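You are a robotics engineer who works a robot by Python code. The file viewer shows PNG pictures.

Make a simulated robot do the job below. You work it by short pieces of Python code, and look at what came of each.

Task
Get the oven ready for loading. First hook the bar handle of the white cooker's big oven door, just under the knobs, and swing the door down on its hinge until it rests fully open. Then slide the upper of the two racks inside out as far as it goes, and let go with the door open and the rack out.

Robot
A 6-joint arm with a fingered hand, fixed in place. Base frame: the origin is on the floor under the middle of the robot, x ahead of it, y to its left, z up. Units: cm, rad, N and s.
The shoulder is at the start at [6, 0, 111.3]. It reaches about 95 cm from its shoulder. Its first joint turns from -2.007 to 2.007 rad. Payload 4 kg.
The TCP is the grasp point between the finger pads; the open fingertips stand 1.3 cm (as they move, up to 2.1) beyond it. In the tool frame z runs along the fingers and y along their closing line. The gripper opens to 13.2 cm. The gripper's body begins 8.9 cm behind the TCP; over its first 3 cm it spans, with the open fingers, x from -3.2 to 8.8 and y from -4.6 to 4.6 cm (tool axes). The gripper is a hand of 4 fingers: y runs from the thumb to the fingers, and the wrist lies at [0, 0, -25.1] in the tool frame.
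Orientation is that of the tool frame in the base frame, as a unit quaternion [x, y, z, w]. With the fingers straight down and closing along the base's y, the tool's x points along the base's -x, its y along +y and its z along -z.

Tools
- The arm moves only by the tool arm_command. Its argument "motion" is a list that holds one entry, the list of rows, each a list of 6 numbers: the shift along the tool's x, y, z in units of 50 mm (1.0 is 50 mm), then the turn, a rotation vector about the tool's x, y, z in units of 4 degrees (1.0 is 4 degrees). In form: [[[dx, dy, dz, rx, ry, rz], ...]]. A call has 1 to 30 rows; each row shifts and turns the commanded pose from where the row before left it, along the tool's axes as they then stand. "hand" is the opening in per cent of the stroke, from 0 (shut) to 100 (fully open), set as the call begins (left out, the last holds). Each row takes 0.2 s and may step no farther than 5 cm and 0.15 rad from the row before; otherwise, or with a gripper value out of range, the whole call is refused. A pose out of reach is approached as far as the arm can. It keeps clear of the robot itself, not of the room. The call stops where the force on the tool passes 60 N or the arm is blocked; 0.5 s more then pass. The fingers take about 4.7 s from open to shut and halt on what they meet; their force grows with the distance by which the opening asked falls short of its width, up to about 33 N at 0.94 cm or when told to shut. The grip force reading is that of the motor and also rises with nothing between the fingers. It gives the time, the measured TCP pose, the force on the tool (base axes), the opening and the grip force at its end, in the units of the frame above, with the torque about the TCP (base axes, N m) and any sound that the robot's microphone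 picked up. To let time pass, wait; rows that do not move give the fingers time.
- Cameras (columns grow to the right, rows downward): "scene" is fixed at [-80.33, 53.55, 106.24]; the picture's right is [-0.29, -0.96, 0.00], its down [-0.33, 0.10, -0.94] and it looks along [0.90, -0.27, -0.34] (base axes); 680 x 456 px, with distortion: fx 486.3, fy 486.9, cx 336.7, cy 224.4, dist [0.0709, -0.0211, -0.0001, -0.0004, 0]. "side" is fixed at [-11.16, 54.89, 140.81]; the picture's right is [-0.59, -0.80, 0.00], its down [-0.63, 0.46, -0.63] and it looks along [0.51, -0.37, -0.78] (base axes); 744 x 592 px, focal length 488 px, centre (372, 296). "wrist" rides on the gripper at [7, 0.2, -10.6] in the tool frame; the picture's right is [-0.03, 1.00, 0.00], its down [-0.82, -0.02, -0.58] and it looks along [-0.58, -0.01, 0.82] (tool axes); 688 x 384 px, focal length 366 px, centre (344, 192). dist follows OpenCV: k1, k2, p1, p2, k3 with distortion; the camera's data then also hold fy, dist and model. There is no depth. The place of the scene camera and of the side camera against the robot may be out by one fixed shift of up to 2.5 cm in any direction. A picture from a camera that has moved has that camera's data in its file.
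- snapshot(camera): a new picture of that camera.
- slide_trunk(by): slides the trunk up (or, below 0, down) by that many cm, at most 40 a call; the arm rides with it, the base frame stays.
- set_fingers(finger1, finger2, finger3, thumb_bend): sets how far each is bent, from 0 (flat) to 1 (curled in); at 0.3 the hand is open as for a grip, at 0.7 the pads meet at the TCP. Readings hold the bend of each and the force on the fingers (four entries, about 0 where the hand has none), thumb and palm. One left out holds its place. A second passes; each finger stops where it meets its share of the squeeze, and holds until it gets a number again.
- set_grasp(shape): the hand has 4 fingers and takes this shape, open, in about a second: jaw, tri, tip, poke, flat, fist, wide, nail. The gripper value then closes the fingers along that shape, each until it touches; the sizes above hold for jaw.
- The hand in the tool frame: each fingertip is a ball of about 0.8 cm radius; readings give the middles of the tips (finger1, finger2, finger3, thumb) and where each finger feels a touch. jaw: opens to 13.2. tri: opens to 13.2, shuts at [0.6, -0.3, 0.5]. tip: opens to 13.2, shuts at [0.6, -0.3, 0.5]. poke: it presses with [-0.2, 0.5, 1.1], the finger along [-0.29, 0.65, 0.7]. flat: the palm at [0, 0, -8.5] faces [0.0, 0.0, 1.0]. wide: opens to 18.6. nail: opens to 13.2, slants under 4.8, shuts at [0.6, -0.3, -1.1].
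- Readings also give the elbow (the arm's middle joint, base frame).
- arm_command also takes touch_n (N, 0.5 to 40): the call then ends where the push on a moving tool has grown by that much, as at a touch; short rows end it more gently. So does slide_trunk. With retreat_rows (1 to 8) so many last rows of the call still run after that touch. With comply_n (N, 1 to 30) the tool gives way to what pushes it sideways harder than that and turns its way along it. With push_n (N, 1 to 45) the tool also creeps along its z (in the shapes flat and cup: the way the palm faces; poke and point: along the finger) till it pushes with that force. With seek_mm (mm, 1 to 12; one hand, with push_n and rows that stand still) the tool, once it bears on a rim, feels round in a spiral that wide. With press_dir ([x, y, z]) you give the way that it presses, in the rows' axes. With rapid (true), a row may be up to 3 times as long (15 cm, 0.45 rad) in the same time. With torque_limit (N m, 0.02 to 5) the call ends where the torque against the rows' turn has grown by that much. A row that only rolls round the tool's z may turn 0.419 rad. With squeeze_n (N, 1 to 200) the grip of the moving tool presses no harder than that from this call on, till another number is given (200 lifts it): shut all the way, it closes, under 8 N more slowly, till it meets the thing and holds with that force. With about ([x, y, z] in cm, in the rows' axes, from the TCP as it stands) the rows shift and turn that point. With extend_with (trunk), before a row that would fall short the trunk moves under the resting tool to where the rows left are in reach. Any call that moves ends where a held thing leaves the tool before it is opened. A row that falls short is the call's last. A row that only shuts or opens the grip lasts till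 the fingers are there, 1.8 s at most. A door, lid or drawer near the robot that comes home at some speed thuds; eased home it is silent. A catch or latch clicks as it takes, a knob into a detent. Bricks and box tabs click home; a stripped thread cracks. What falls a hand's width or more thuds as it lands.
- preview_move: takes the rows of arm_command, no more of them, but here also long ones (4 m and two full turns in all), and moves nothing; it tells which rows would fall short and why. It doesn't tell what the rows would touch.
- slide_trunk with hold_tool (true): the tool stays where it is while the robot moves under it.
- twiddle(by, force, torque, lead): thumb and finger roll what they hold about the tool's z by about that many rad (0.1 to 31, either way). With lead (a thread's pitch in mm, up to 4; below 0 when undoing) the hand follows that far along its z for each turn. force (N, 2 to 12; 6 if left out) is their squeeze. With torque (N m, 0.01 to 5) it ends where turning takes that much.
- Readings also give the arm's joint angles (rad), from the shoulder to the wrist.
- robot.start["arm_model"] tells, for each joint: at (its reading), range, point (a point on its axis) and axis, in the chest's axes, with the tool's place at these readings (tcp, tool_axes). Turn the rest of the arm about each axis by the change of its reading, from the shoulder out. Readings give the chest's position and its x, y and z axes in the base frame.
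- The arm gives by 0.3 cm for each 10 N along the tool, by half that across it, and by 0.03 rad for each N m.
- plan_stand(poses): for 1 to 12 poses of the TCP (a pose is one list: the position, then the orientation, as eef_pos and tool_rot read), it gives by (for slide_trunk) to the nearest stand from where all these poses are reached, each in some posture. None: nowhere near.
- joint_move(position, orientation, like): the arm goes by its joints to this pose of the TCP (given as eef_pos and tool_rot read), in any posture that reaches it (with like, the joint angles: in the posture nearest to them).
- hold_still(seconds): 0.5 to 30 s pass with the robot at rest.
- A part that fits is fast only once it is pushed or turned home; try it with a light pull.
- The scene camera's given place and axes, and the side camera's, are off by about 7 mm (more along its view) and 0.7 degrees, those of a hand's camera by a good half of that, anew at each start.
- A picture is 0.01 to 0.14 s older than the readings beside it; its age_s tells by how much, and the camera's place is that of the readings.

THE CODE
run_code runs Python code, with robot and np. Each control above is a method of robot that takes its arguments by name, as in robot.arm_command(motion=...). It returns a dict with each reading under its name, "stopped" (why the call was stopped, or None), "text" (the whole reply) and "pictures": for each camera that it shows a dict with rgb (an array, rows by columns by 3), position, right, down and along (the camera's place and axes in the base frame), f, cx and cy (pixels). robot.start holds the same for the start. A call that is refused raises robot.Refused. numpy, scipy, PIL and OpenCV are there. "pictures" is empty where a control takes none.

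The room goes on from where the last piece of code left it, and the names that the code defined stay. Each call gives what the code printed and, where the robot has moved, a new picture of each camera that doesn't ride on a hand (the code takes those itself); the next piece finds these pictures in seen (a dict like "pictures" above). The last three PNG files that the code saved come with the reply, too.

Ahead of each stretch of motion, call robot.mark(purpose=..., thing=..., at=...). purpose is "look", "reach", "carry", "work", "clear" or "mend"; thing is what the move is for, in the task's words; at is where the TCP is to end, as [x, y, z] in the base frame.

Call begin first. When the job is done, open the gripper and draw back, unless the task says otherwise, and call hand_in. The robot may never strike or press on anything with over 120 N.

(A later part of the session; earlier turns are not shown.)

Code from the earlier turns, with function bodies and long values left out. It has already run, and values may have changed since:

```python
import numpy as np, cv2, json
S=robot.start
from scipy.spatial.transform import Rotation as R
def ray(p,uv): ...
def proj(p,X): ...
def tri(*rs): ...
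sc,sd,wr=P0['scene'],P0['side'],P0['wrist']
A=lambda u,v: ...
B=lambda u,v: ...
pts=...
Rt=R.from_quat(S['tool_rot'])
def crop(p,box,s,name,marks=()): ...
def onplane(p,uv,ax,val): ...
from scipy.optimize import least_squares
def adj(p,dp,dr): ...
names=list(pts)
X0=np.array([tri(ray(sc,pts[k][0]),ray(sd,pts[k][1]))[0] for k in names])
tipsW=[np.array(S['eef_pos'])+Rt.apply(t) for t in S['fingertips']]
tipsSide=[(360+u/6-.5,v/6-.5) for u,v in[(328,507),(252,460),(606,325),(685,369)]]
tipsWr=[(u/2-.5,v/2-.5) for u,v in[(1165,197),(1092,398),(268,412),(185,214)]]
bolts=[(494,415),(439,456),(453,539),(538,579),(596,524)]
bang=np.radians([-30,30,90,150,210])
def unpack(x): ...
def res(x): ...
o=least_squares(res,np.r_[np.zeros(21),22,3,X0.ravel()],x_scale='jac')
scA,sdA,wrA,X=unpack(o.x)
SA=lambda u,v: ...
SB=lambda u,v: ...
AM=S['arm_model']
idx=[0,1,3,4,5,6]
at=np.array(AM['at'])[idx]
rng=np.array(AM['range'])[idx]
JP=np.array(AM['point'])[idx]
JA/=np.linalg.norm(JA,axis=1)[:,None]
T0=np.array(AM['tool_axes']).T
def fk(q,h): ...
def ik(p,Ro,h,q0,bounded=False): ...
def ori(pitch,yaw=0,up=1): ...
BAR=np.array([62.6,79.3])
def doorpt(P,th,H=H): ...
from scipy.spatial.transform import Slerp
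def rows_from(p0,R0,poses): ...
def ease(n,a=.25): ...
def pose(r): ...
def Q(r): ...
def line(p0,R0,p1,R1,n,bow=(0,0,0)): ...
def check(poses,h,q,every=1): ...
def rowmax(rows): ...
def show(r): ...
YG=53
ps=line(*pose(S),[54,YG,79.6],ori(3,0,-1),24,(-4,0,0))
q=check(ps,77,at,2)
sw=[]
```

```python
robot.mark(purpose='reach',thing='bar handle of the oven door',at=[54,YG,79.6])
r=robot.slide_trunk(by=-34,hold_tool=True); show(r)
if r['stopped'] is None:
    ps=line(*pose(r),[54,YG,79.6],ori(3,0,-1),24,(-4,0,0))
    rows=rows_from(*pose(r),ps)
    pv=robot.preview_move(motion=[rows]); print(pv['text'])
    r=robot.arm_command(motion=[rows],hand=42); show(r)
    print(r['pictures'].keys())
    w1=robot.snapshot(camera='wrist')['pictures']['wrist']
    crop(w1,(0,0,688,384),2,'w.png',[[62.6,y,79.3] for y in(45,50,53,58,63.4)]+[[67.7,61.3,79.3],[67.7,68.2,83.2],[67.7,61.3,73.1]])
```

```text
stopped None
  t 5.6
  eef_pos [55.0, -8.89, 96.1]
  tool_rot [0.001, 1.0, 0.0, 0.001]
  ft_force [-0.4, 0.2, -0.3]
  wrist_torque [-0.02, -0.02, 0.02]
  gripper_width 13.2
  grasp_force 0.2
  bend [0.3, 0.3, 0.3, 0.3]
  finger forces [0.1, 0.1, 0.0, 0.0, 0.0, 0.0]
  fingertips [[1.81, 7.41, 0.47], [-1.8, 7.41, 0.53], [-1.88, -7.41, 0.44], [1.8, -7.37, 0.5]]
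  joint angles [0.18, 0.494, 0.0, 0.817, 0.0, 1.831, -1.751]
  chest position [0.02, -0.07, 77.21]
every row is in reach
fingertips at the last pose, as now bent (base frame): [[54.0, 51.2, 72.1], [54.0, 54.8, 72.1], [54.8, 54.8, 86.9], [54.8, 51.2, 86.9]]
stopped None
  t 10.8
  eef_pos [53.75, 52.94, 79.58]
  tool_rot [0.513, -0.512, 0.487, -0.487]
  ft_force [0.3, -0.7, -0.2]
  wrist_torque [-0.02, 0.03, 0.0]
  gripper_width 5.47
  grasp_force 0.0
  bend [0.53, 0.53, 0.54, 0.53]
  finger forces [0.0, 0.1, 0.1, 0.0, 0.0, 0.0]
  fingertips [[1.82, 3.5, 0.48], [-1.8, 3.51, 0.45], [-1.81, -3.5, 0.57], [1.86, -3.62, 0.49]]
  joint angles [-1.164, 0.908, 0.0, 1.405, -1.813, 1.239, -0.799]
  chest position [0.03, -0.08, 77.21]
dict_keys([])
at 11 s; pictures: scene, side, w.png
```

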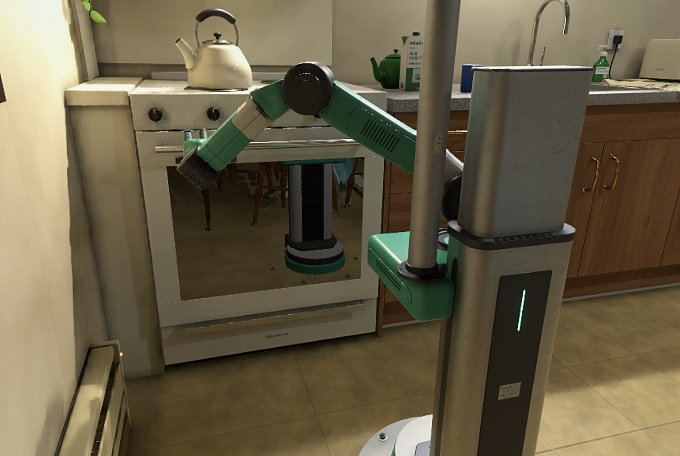

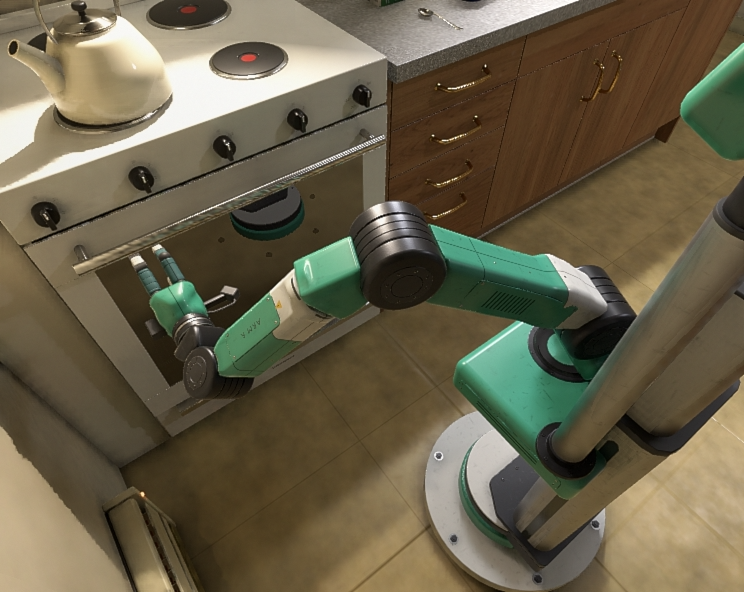

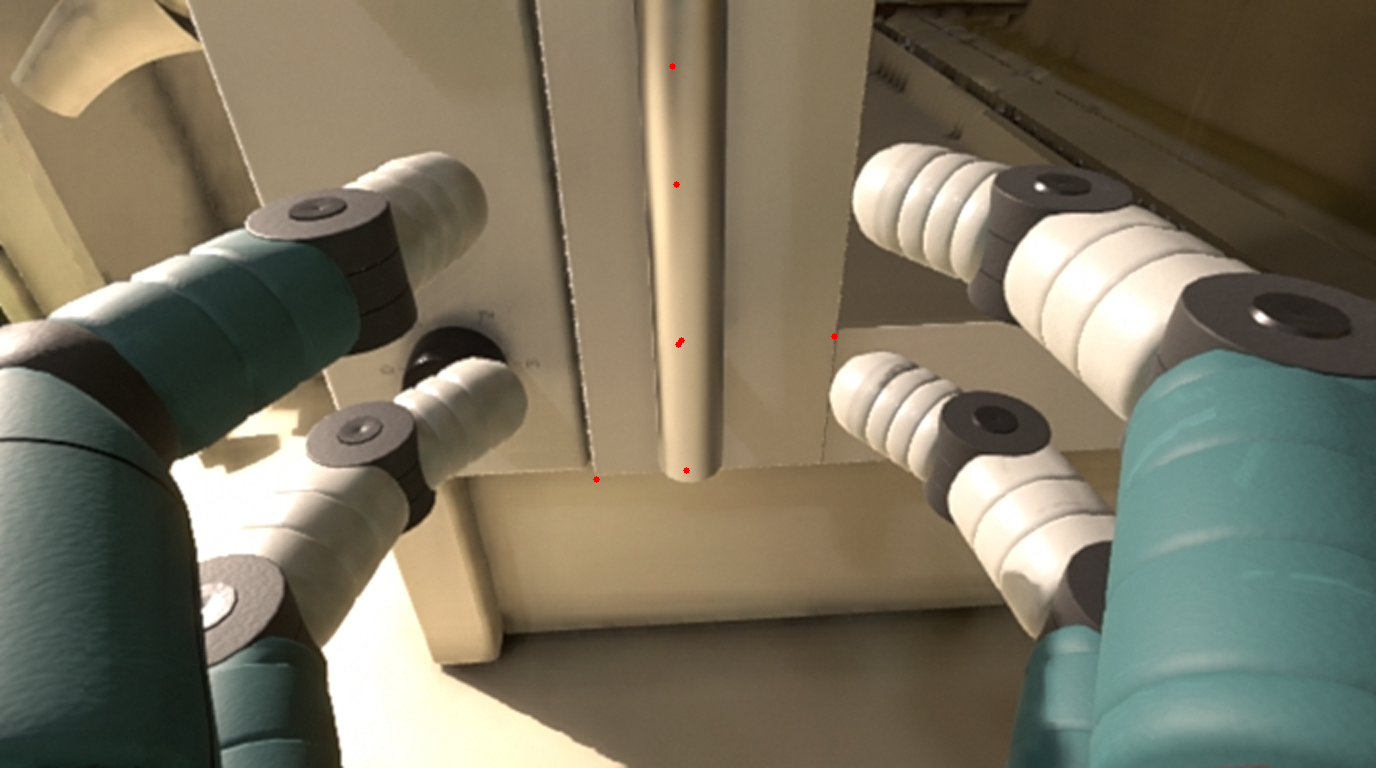

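```python
p1,R1=pose(r)
def pv_to(poses):
    return robot.preview_move(motion=[rows_from(*pose(r),poses)])['text']
for yg in(53,56):
    ps=[(np.array([35,yg,68.]),ori(3,0,-1)),(np.array([22,yg,50.]),ori(3,0,-1))]+[(np.array([x,yg,45.]),ori(3,0,-1)) for x in range(18,5,-1)]
    print(yg,pv_to(ps))
def wadj(p,Rtool,x):
    return adj(p,Rtool.apply(Rt.inv().apply(x[15:18])),Rtool.apply(Rt.inv().apply(x[18:21])))
W2=lambda u,v:(u/2-.5,v/2-.5)
obs1={'barL':W2(692,466),'doorTL':W2(594,474),'winTL':W2(838,330)}
def res2(x):
    X=dict(zip(names,x[23:].reshape(-1,3))); c=wadj(w1,R1,x)
    rr=[res(x)]+[(proj(c,X[k])-uv)/1.5 for k,uv in obs1.items()]
    for t,uv in zip(r['fingertips'],[(905,197),(872,394),(486,400),(436,205)]): rr.append((proj(c,p1+R1.apply(t))-W2(*uv))/3)
    return np.concatenate(rr)
o2=least_squares(res2,o.x,x_scale='jac'); print(o2.cost,o2.x[:23]*1)
scA,sdA,wrA,X=unpack(o2.x); camx=o2.x[:21].copy()
for k,x in zip(names,X): print(k,x.round(1))
crop(dict(sdA,rgb=seen['side']['rgb']),(40,200,280,420),5,'a.png',[p1+R1.apply(t) for t in r['fingertips']])
```

```text
53 would fall short: row 9, 10, 11, 12, 13, 14, 15 (row 9: the arm would meet the robot's body; short by 1.0 cm and 0.0 rad; no clear posture reaches the last pose from here; with extend_with the robot looks for a place from which the rows are in reach)
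fingertips at the last pose, as now bent (base frame): [[6.3, 51.3, 41.6], [6.3, 54.9, 41.6], [6.7, 54.8, 48.6], [6.7, 51.2, 48.7]]
56 would fall short: row 10, 11, 12, 13, 14, 15 (row 10: the arm would meet the robot's body; short by 1.2 cm and 0.0 rad; no clear posture reaches the last pose from here; with extend_with the robot looks for a place from which the rows are in reach)
fingertips at the last pose, as now bent (base frame): [[6.3, 54.3, 41.6], [6.3, 57.9, 41.6], [6.7, 57.8, 48.6], [6.7, 54.2, 48.7]]
47.201765207428295 [-1.2   1.27 -0.22 -0.08  0.15  0.04 -0.01  0.    0.   -0.18  0.13 -0.09 -0.   -0.01  0.    0.82 -0.03 -0.51  0.   -0.01  0.01 21.55  4.85]
barL [62.8 64.2 79. ]
barR [62.9 -1.8 79. ]
doorTL [68.1 69.1 83.1]
doorTR [68.3 -6.7 83. ]
doorBL [68.  69.1 19.8]
doorBR [67.8 -6.6 19.8]
winTL [68.  62.1 72.8]
winBL [68.1 62.1 28.5]
winBR [68.3  0.4 28.5]
botL [69.6 69.3  4.4]
botR [69.7 -6.7  4.3]
knob1 [67.3 63.5 87.8]
knob5 [67.5  0.5 87.8]
knob3 [67.8 31.8 87.7]
postL [67.4 62.1 79.4]
postR [67.8  0.3 79.2]
at 11 s; pictures: scene, side, a.png
```

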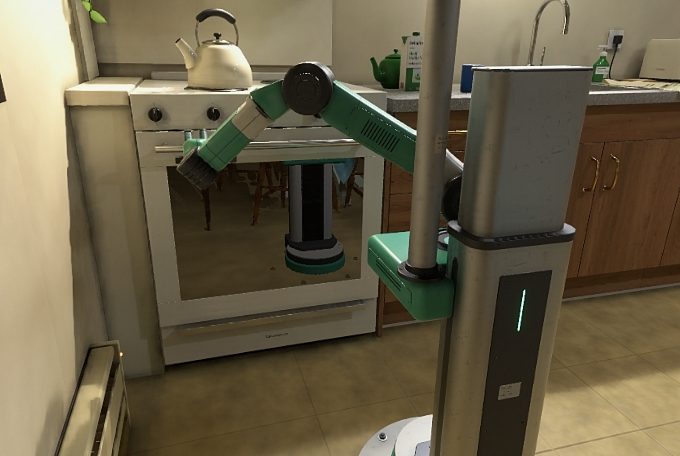

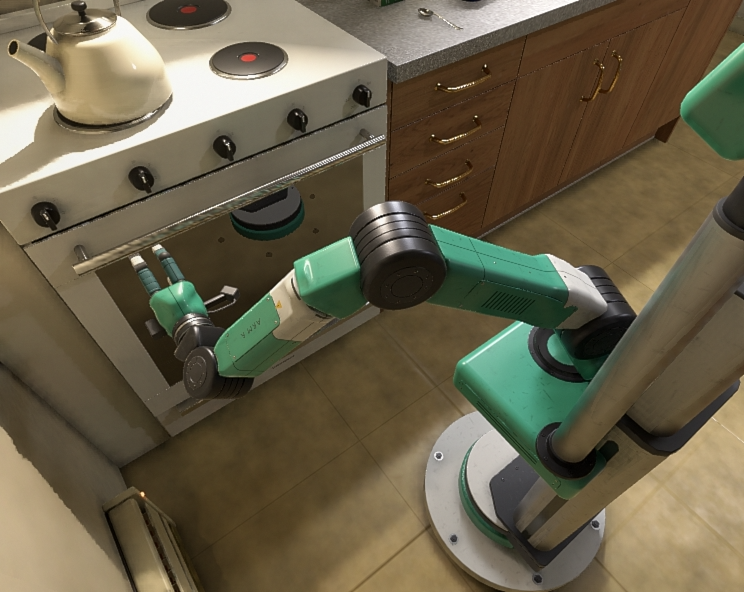

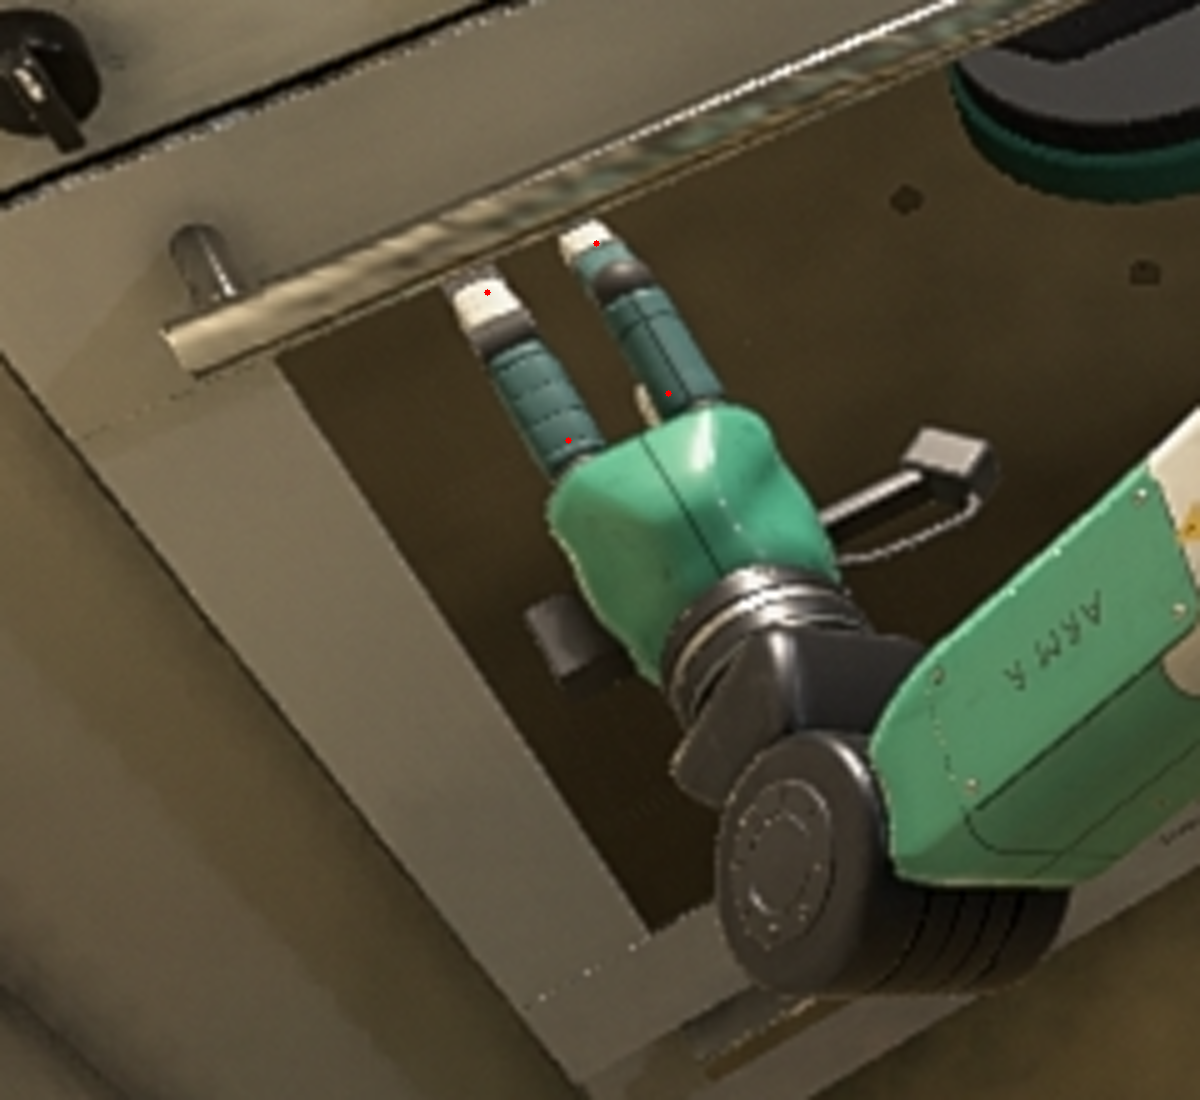

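```python
BAR=np.array([62.7,79.1]); YG=54
Rg=ori(3,0,-1); pg=np.array([BAR[0],YG,BAR[1]])+Rg.apply([0,0,2.1])
robot.mark(purpose='reach',thing='bar handle of the oven door',at=pg.tolist())
r=robot.arm_command(motion=[rows_from(*pose(r),line(*pose(r),pg,Rg,8))]); show(r)
if r['stopped'] is None and np.linalg.norm(r['ft_force'])<4:
    r=robot.arm_command(motion=[[[0]*6]*3],hand=0); show(r)
w2=robot.snapshot(camera='wrist')['pictures']['wrist']; crop(w2,(0,0,688,384),2,'w.png')
s=robot.snapshot(camera='side')['pictures']['side']; crop(s,(20,170,260,390),5,'a.png')
```

```text
stopped None
  t 12.7
  eef_pos [65.04, 53.94, 78.85]
  tool_rot [-0.513, 0.514, -0.487, 0.486]
  ft_force [0.5, 0.0, 0.8]
  wrist_torque [-0.03, -0.01, -0.02]
  gripper_width 5.47
  grasp_force 0.0
  bend [0.53, 0.53, 0.54, 0.53]
  finger forces [0.1, 0.0, 0.0, 0.0, 0.0, 0.0]
  fingertips [[1.82, 3.5, 0.48], [-1.8, 3.51, 0.45], [-1.81, -3.5, 0.57], [1.86, -3.62, 0.49]]
  joint angles [-1.011, 1.079, 0.0, 1.031, -1.833, 1.068, -0.979]
  chest position [0.03, -0.07, 77.21]
stopped None
  t 15.4
  eef_pos [65.01, 53.93, 78.9]
  tool_rot [-0.513, 0.513, -0.486, 0.487]
  ft_force [-0.1, -0.2, 1.4]
  wrist_torque [0.03, 0.05, -0.01]
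  gripper_width 0.0
  grasp_force 3.3
  bend [0.7, 0.71, 0.71, 0.7]
  finger forces [0.1, 0.0, 0.0, 0.0, 1.0, 0.1]
  fingertips [[1.83, 0.75, 0.6], [-1.81, 0.57, 0.54], [-1.78, -0.57, 0.6], [1.78, -0.35, 0.63]]
  joint angles [-1.011, 1.079, 0.0, 1.033, -1.833, 1.068, -0.979]
  chest position [0.02, -0.07, 77.21]
at 16 s; pictures: scene, side, w.png, a.png
```

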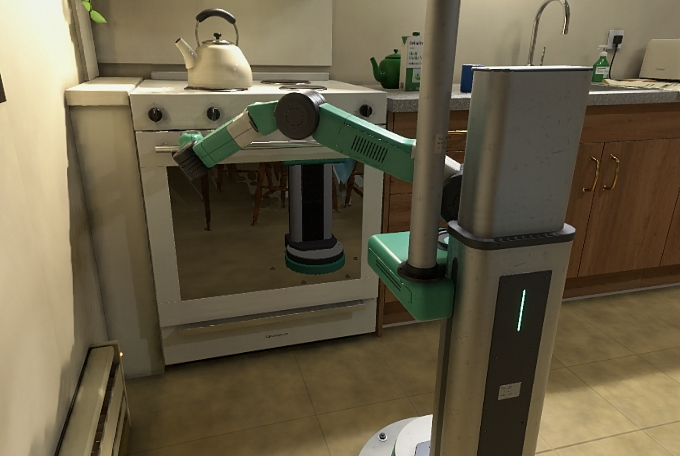

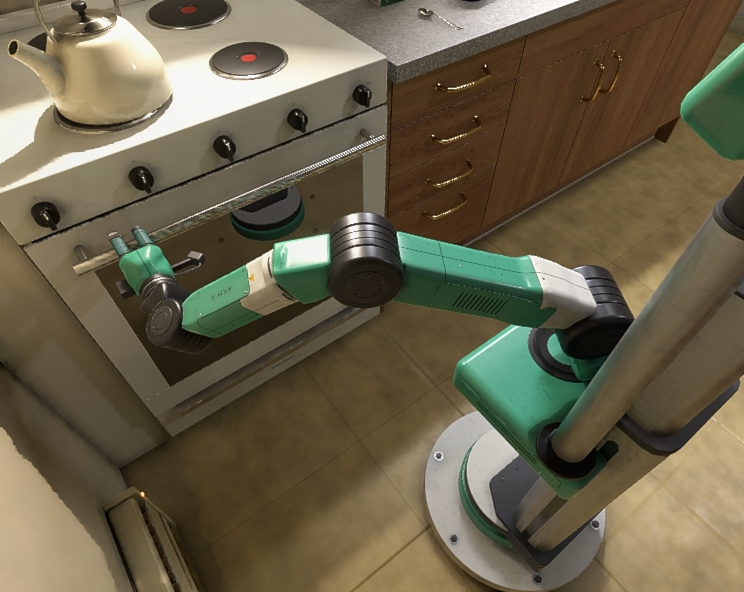

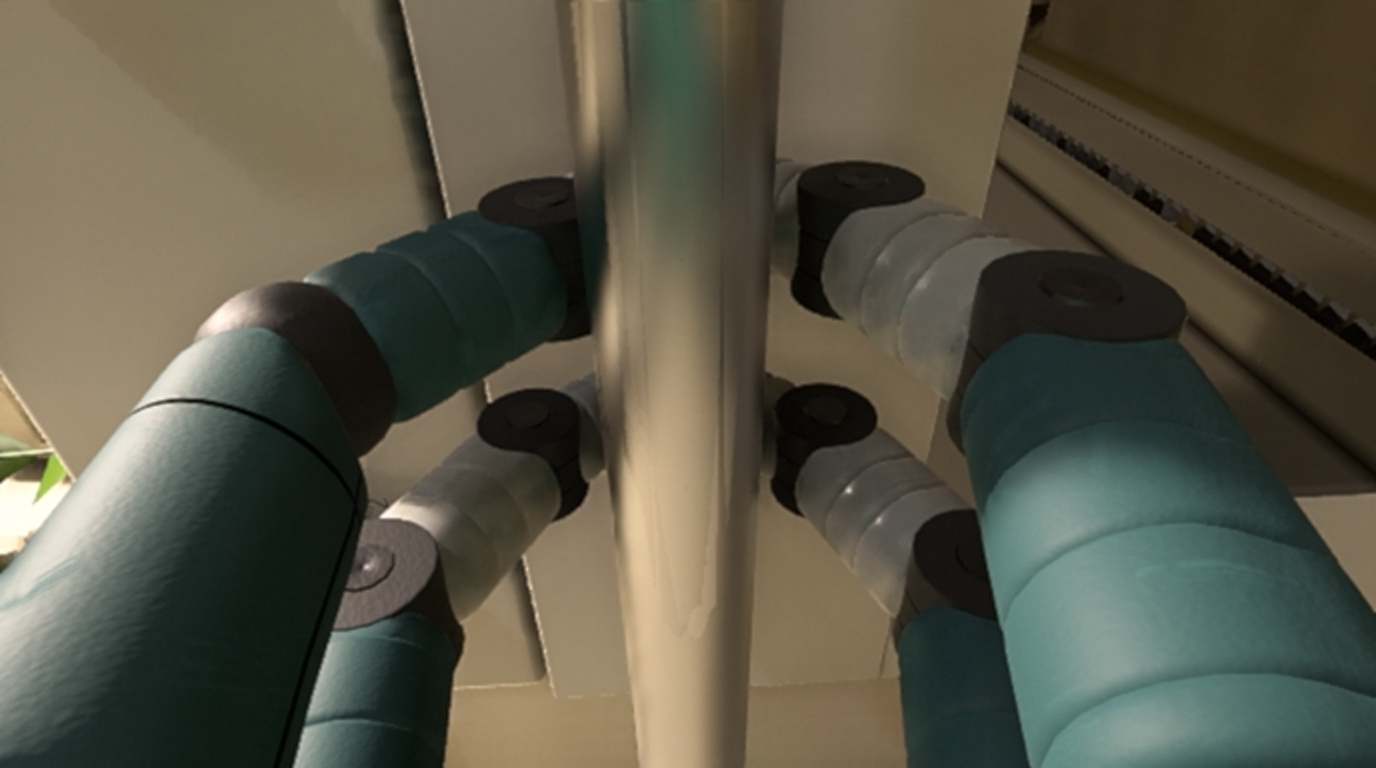

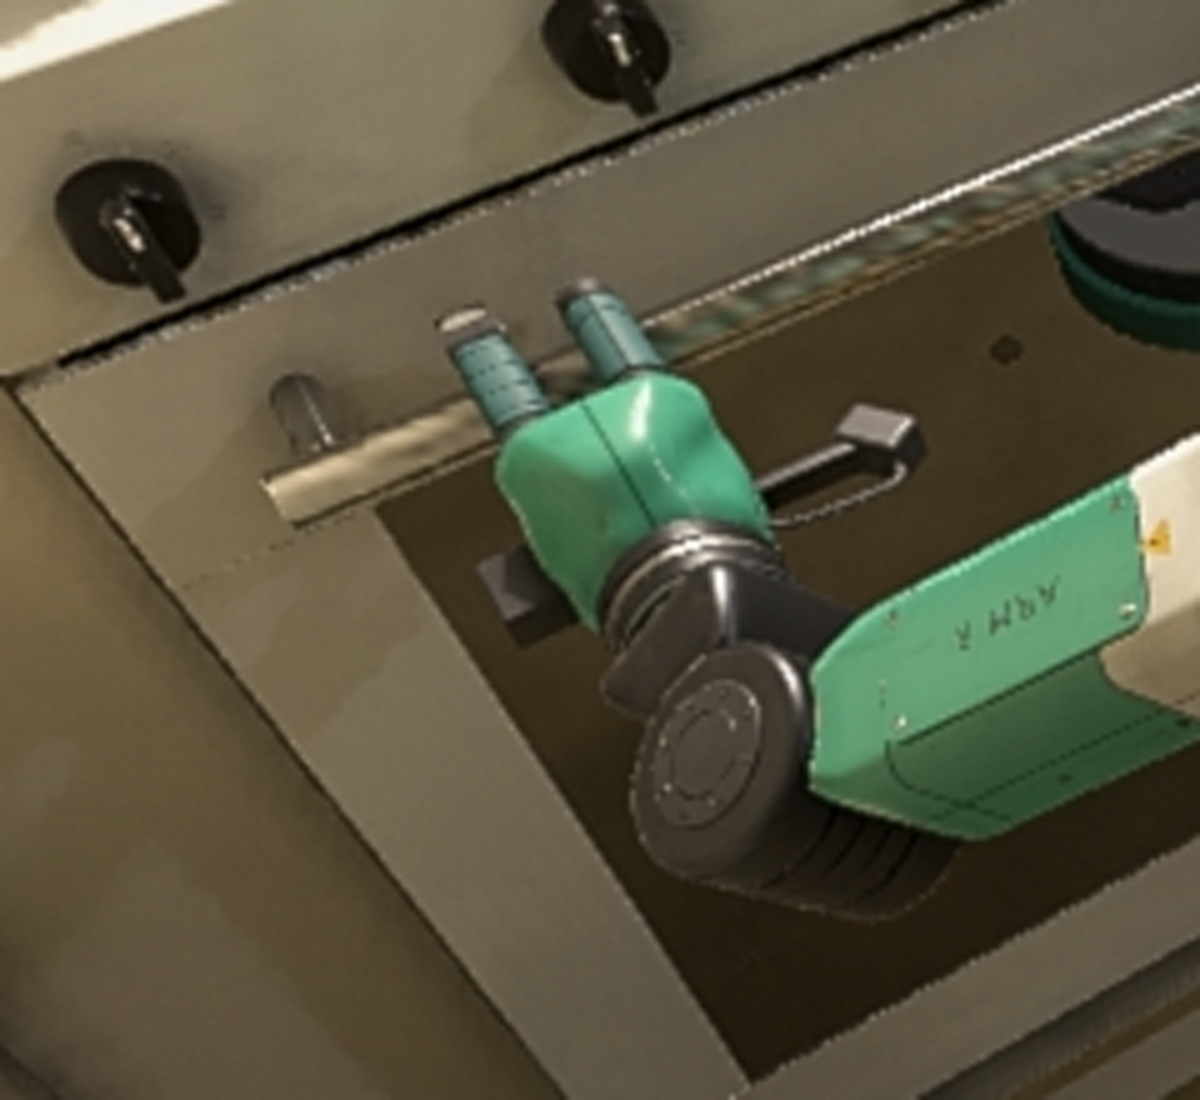

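```python
def barfit(p,l0,l1,r0,r1):
    o,a=ray(p,W2(*l0));_,b=ray(p,W2(*l1));_,c=ray(p,W2(*r0));_,d=ray(p,W2(*r1))
    al=np.mean([np.arctan2(v[2],v[0]) for v in(a,b)]); ar=np.mean([np.arctan2(v[2],v[0]) for v in(c,d)])
    m=(al+ar)/2; k=1/np.sin(abs(al-ar)/2)
    return o[[0,2]],k*np.array([np.cos(m),np.sin(m)])
f1=barfit(w1,(639,0),(662,460),(728,0),(722,460)); f2=barfit(w2,(557,0),(640,767),(783,0),(745,767))
rad=(f2[0][0]-f1[0][0])/(f1[1][0]-f2[1][0]); print(rad,f1[0]+rad*f1[1],f2[0]+rad*f2[1])
H=np.array([69.5,21.5])
def swingpose(th,depth,pitch=3,H_=None,y=None):
    b=doorpt(BAR,th,H if H_ is None else H_); Ro=ori(pitch,0,-1); return np.array([b[0],YG if y is None else y,b[1]])+Ro.apply([0,0,depth]),Ro
ps=[swingpose(25*s,2.1-0.5*min(1,s*6)) for s in ease(20,.3)]
robot.mark(purpose='work',thing='oven door',at=ps[-1][0].tolist())
r=robot.arm_command(motion=[rows_from(pg,Rg,ps)]); cmd=ps[-1]; print(cmd[0]); print(r['text'])
w3=robot.snapshot(camera='wrist')['pictures']['wrist']; crop(w3,(0,0,688,384),2,'w.png')
```

```text
1.0019399210795426 [61.7  79.07] [61.7 79.1]
[40.59 54.   70.75]
t: 19.9
eef_pos: [40.77, 54.01, 71.21]
tool_rot: [-0.513, 0.513, -0.486, 0.487]
ft_force: [-1.0, -2.4, 9.8]
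wrist_torque: [-0.17, 0.1, -0.02]
gripper_width: 0.0
grasp_force: 33.2
shape: jaw
bend: [0.73, 0.71, 0.72, 0.7]
finger forces: [0.0, 0.0, 0.0, 0.0, 5.3, 0.0]
fingertips: [[1.86, 0.31, 0.29], [-1.84, 0.49, 0.38], [-1.82, -0.34, 0.33], [1.81, -0.59, 0.65]]
touch: [-, -, -, [1.77, -1.17, -1.4]]
joint angles: [-1.395, 1.004, 0.0, 1.539, -1.686, 1.428, -0.597]
elbow: [11.87, 33.99, 95.16]
joints allow a turn about the tool's z of: [3.491, -2.269]
trunk travel left (down, up): [-48.0, 51.0]
chest position: [-0.01, -0.12, 77.21]
chest axes: [[1.0, 0.0, 0.0006], [0.0, 1.0, 0.0007], [-0.0006, -0.0007, 1.0]]
at 20 s; pictures: scene, side, w.png
```

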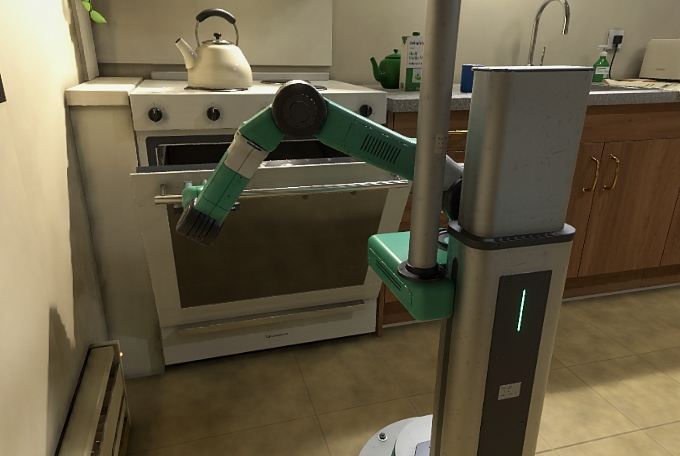

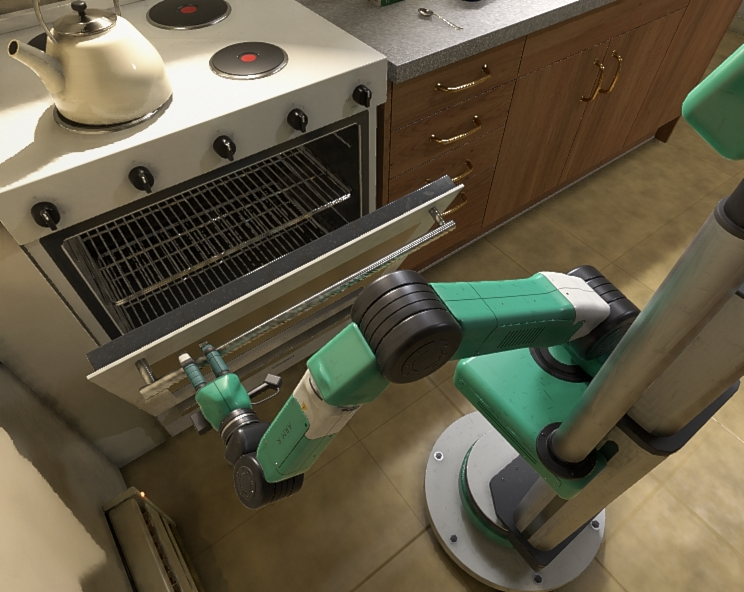

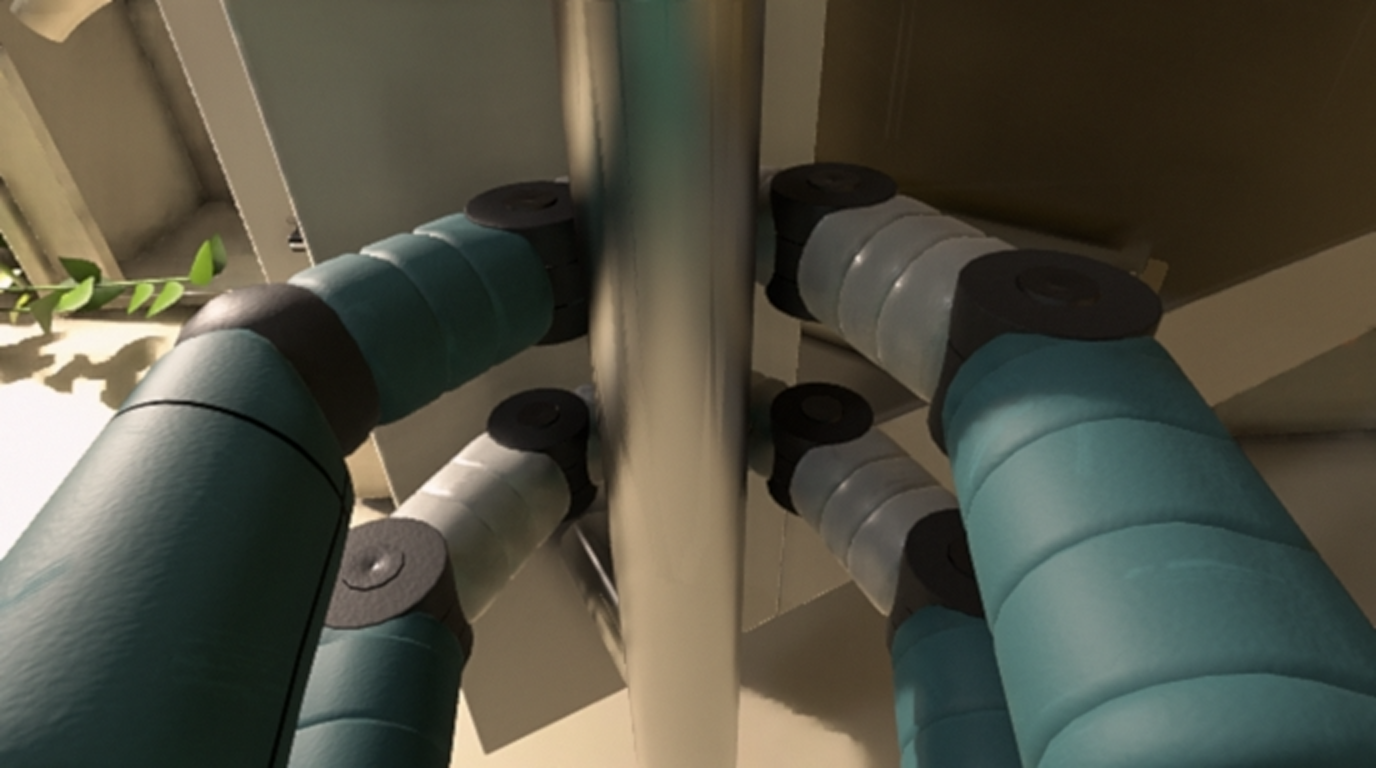

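```python
s25=dict(seen)
crop(seen['side'],(60,320,200,420),8,'a.png'); crop(seen['side'],(380,160,500,260),8,'b.png'); crop(seen['scene'],(110,150,250,370),6,'c.png')
f3=barfit(w3,(556,0),(637,767),(765,0),(735,767)); print(f3[0]+1.1*f3[1], f2[0]+1.1*f2[1])
```

```text
[38.64 71.47] [62.42 79.08]
at 20 s; pictures: a.png, b.png, c.png
```

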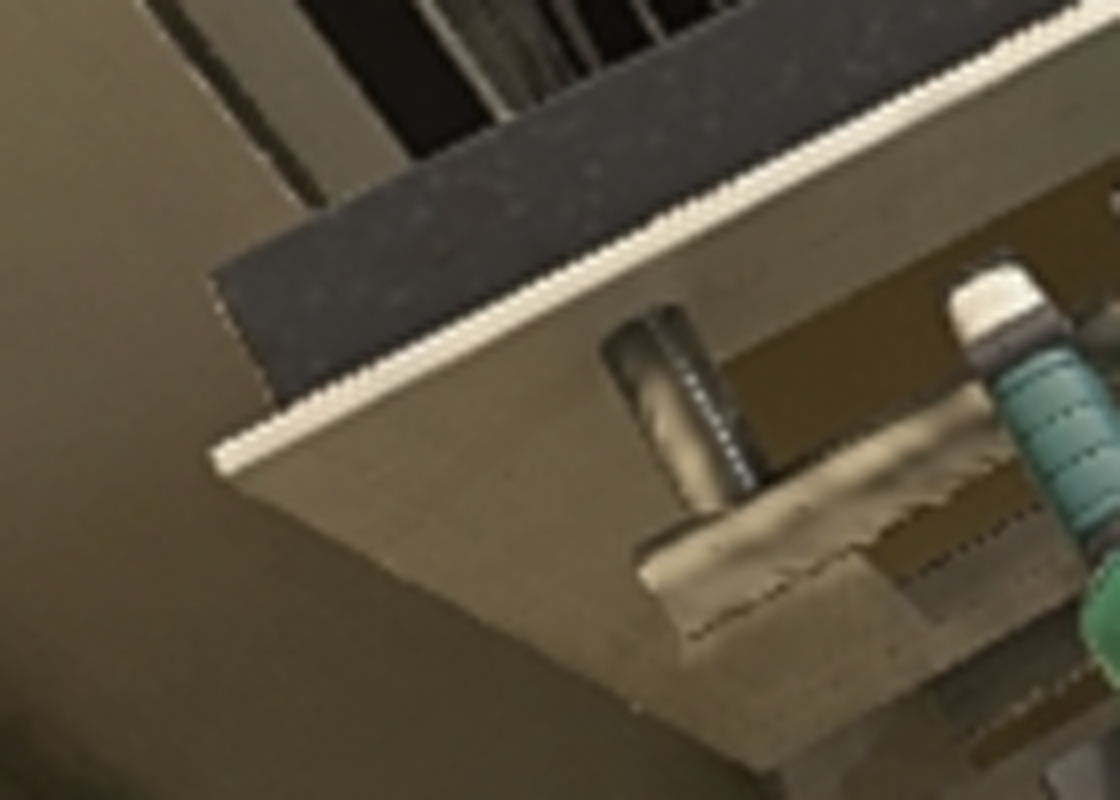

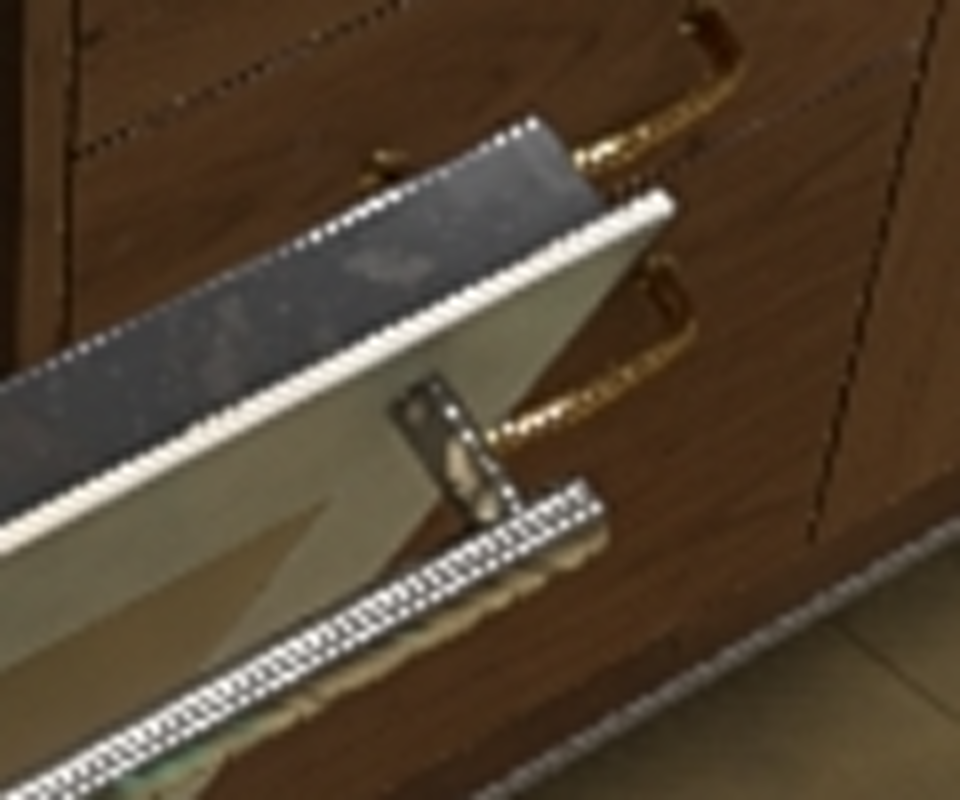

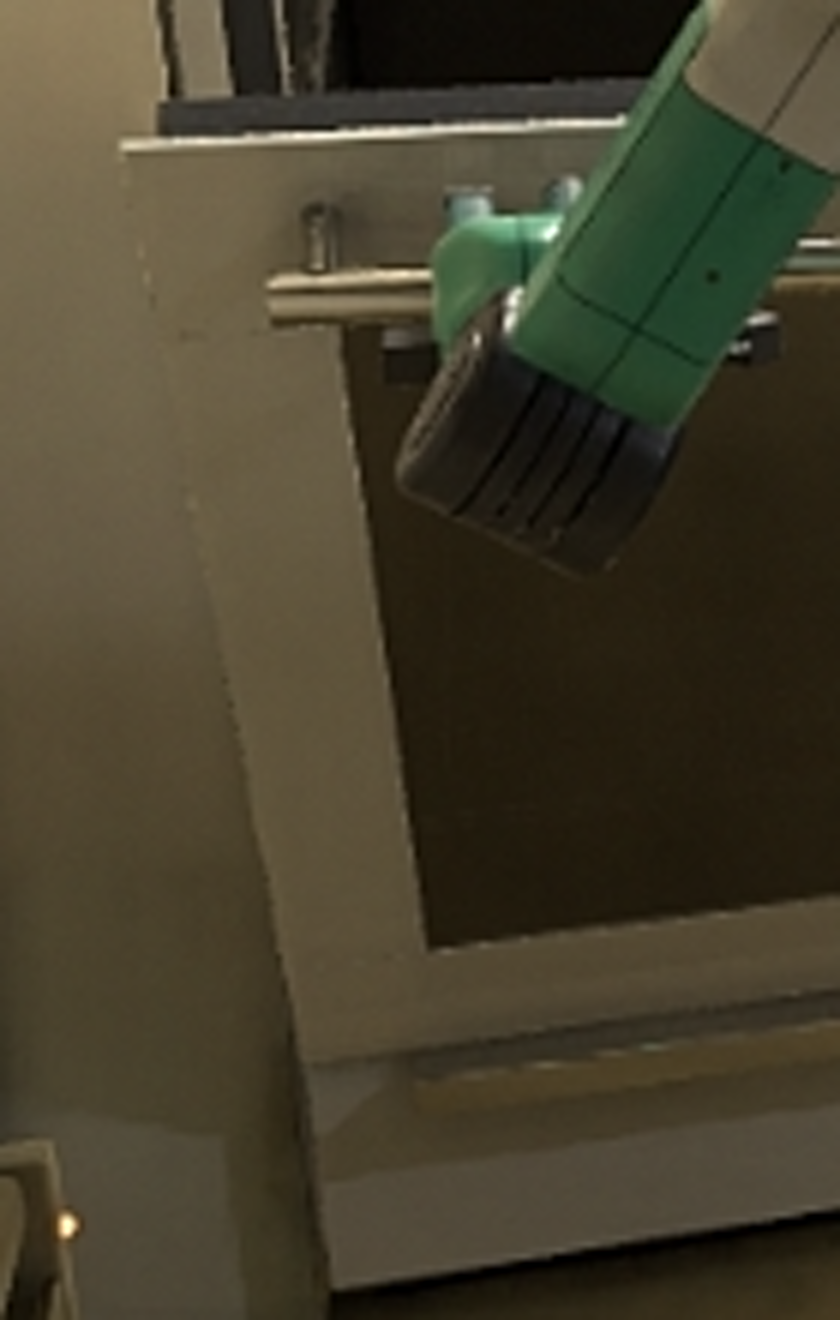

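```python
H=np.array([68.0,20.3]); BAR=np.array([62.42,79.08])
def barang(b): 
    d=np.array(b)-H; d0=BAR-H
    return np.degrees(np.arctan2(-d[0],d[1])-np.arctan2(-d0[0],d0[1])),np.linalg.norm(d)-np.linalg.norm(d0)
th0=barang(f3[0]+1.1*f3[1])[0]; off=cmd[0]-swingpose(th0,2.1)[0]; print(th0,off)
ps=[]
for s in ease(15,.3):
    p,Ro=swingpose(th0+(46-th0)*s,2.1); ps.append((p+off*max(0,1-3*s),Ro))
robot.mark(purpose='work',thing='oven door',at=ps[-1][0].tolist())
r=robot.arm_command(motion=[rows_from(*cmd,ps)]); cmd=ps[-1]; print(cmd[0]); print(r['text'])
w4=robot.snapshot(camera='wrist')['pictures']['wrist']; crop(w4,(0,0,688,384),2,'w.png')
```

```text
24.421810723582173 [-0.12  0.   -0.66]
[23.94 54.   57.01]
t: 23.3
eef_pos: [24.06, 54.06, 56.93]
tool_rot: [-0.513, 0.515, -0.486, 0.486]
ft_force: [0.1, -1.8, -3.1]
wrist_torque: [0.01, -0.04, 0.0]
gripper_width: 0.3
grasp_force: 3.1
shape: jaw
bend: [0.7, 0.7, 0.71, 0.71]
finger forces: [1.4, 1.5, 0.0, 0.0, 0.1, 0.1]
fingertips: [[1.72, 0.8, 0.34], [-1.86, 0.79, 0.38], [-1.84, -0.56, 0.29], [1.76, -0.51, 0.4]]
touch: [[1.74, 2.06, -1.75], [-1.74, 2.1, -1.72], -, -]
joint angles: [-1.702, 1.302, 0.0, 1.407, -1.429, 1.576, -0.428]
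elbow: [0.98, 38.39, 84.25]
joints allow a turn about the tool's z of: [3.316, -2.443]
trunk travel left (down, up): [-48.0, 51.0]
chest position: [0.03, -0.06, 77.21]
chest axes: [[1.0, 0.0, -0.0001], [0.0, 1.0, -0.0001], [0.0001, 0.0001, 1.0]]
at 23 s; pictures: scene, side, w.png
```

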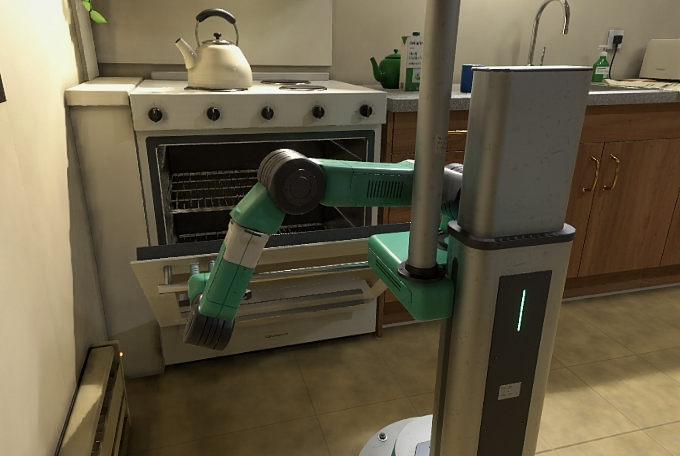

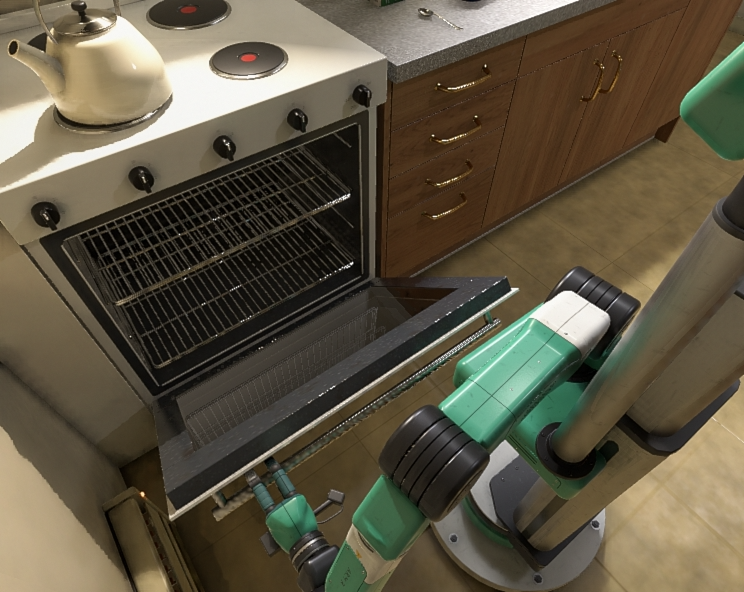

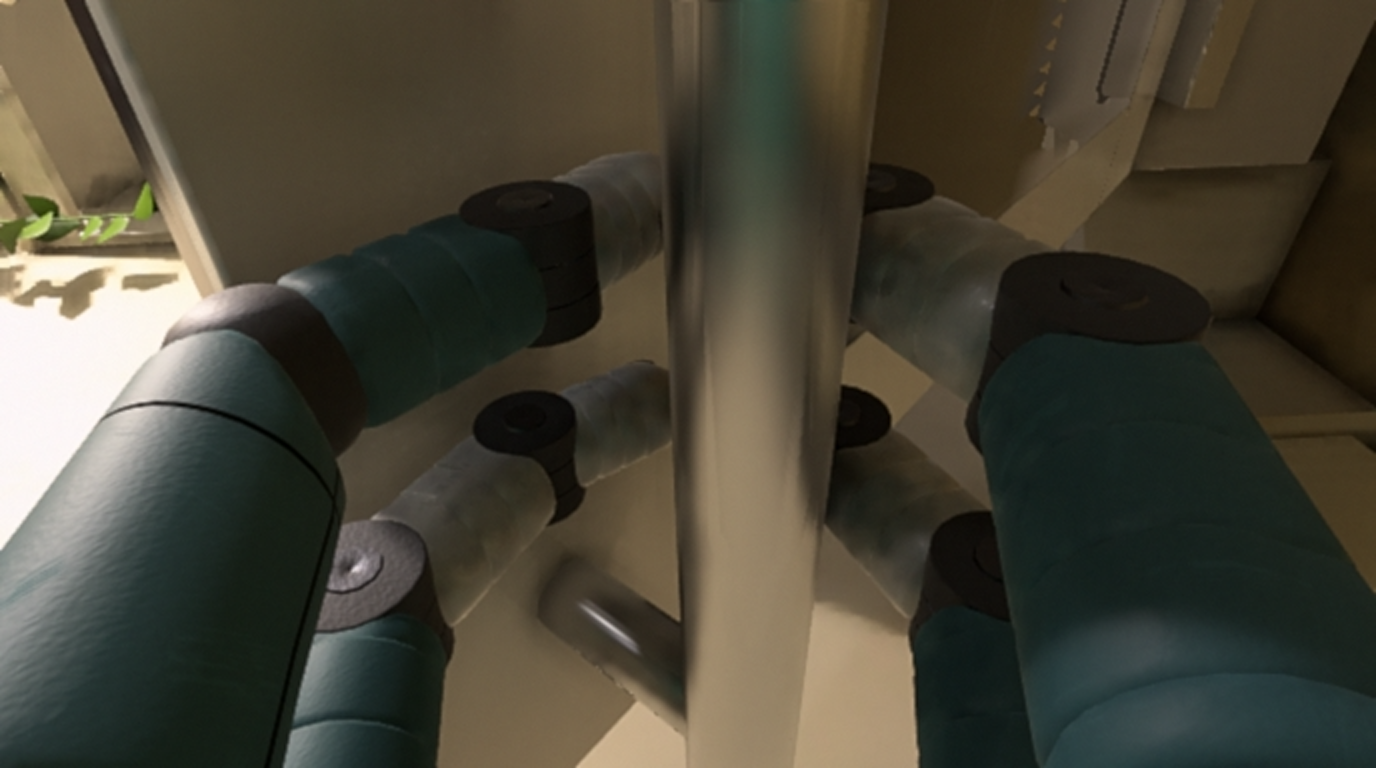

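```python
s46=dict(seen)
f4=barfit(w4,(654,0),(686,767),(887,0),(796,767)); b4=f4[0]+1.1*f4[1]; print(b4,barang(b4))
X,e=tri(ray(scA,(130.5,262)),ray(sdA,(171,520))); print('doorTL',X,e,np.linalg.norm(X[[0,2]]-H))
print('pred',doorpt([68,83.1],barang(b4)[0]))
print('doorTR',onplane(sdA,(519,289),1,-6.7))
print('carr front top',tri(ray(scA,SB(150,316)),ray(sdA,SA(240,355))))
print('carr front bot',tri(ray(scA,SB(140,455)),ray(sdA,SA(205,470))))
mk=[[x,y,z] for x in(15.5,) for y in np.arange(-17.5,17.6,2.5) for z in(58.7,67)]+[[x,17.5,z] for x in np.arange(-11,15.6,2.5) for z in(58.7,67)]
crop(dict(sdA,rgb=s25['side']['rgb']),(430,280,650,510),5,'a.png',mk)
crop(dict(scA,rgb=s25['scene']['rgb']),(350,210,470,330),8,'b.png',mk)
```

```text
[21.19 56.25] (np.float64(47.052468802407205), np.float64(-0.01853359856675496))
doorTL [21.6  68.83 63.  ] [0.11, 0.11] 63.05850759035565
pred [23.23 62.74]
doorTR [22.17 -6.7  62.92]
carr front top (array([ 14.62,  17.51, 100.47]), [0.18, 0.18])
carr front bot (array([14.81, 17.63, 93.65]), [0.23, 0.23])
at 23 s; pictures: a.png, b.png
```

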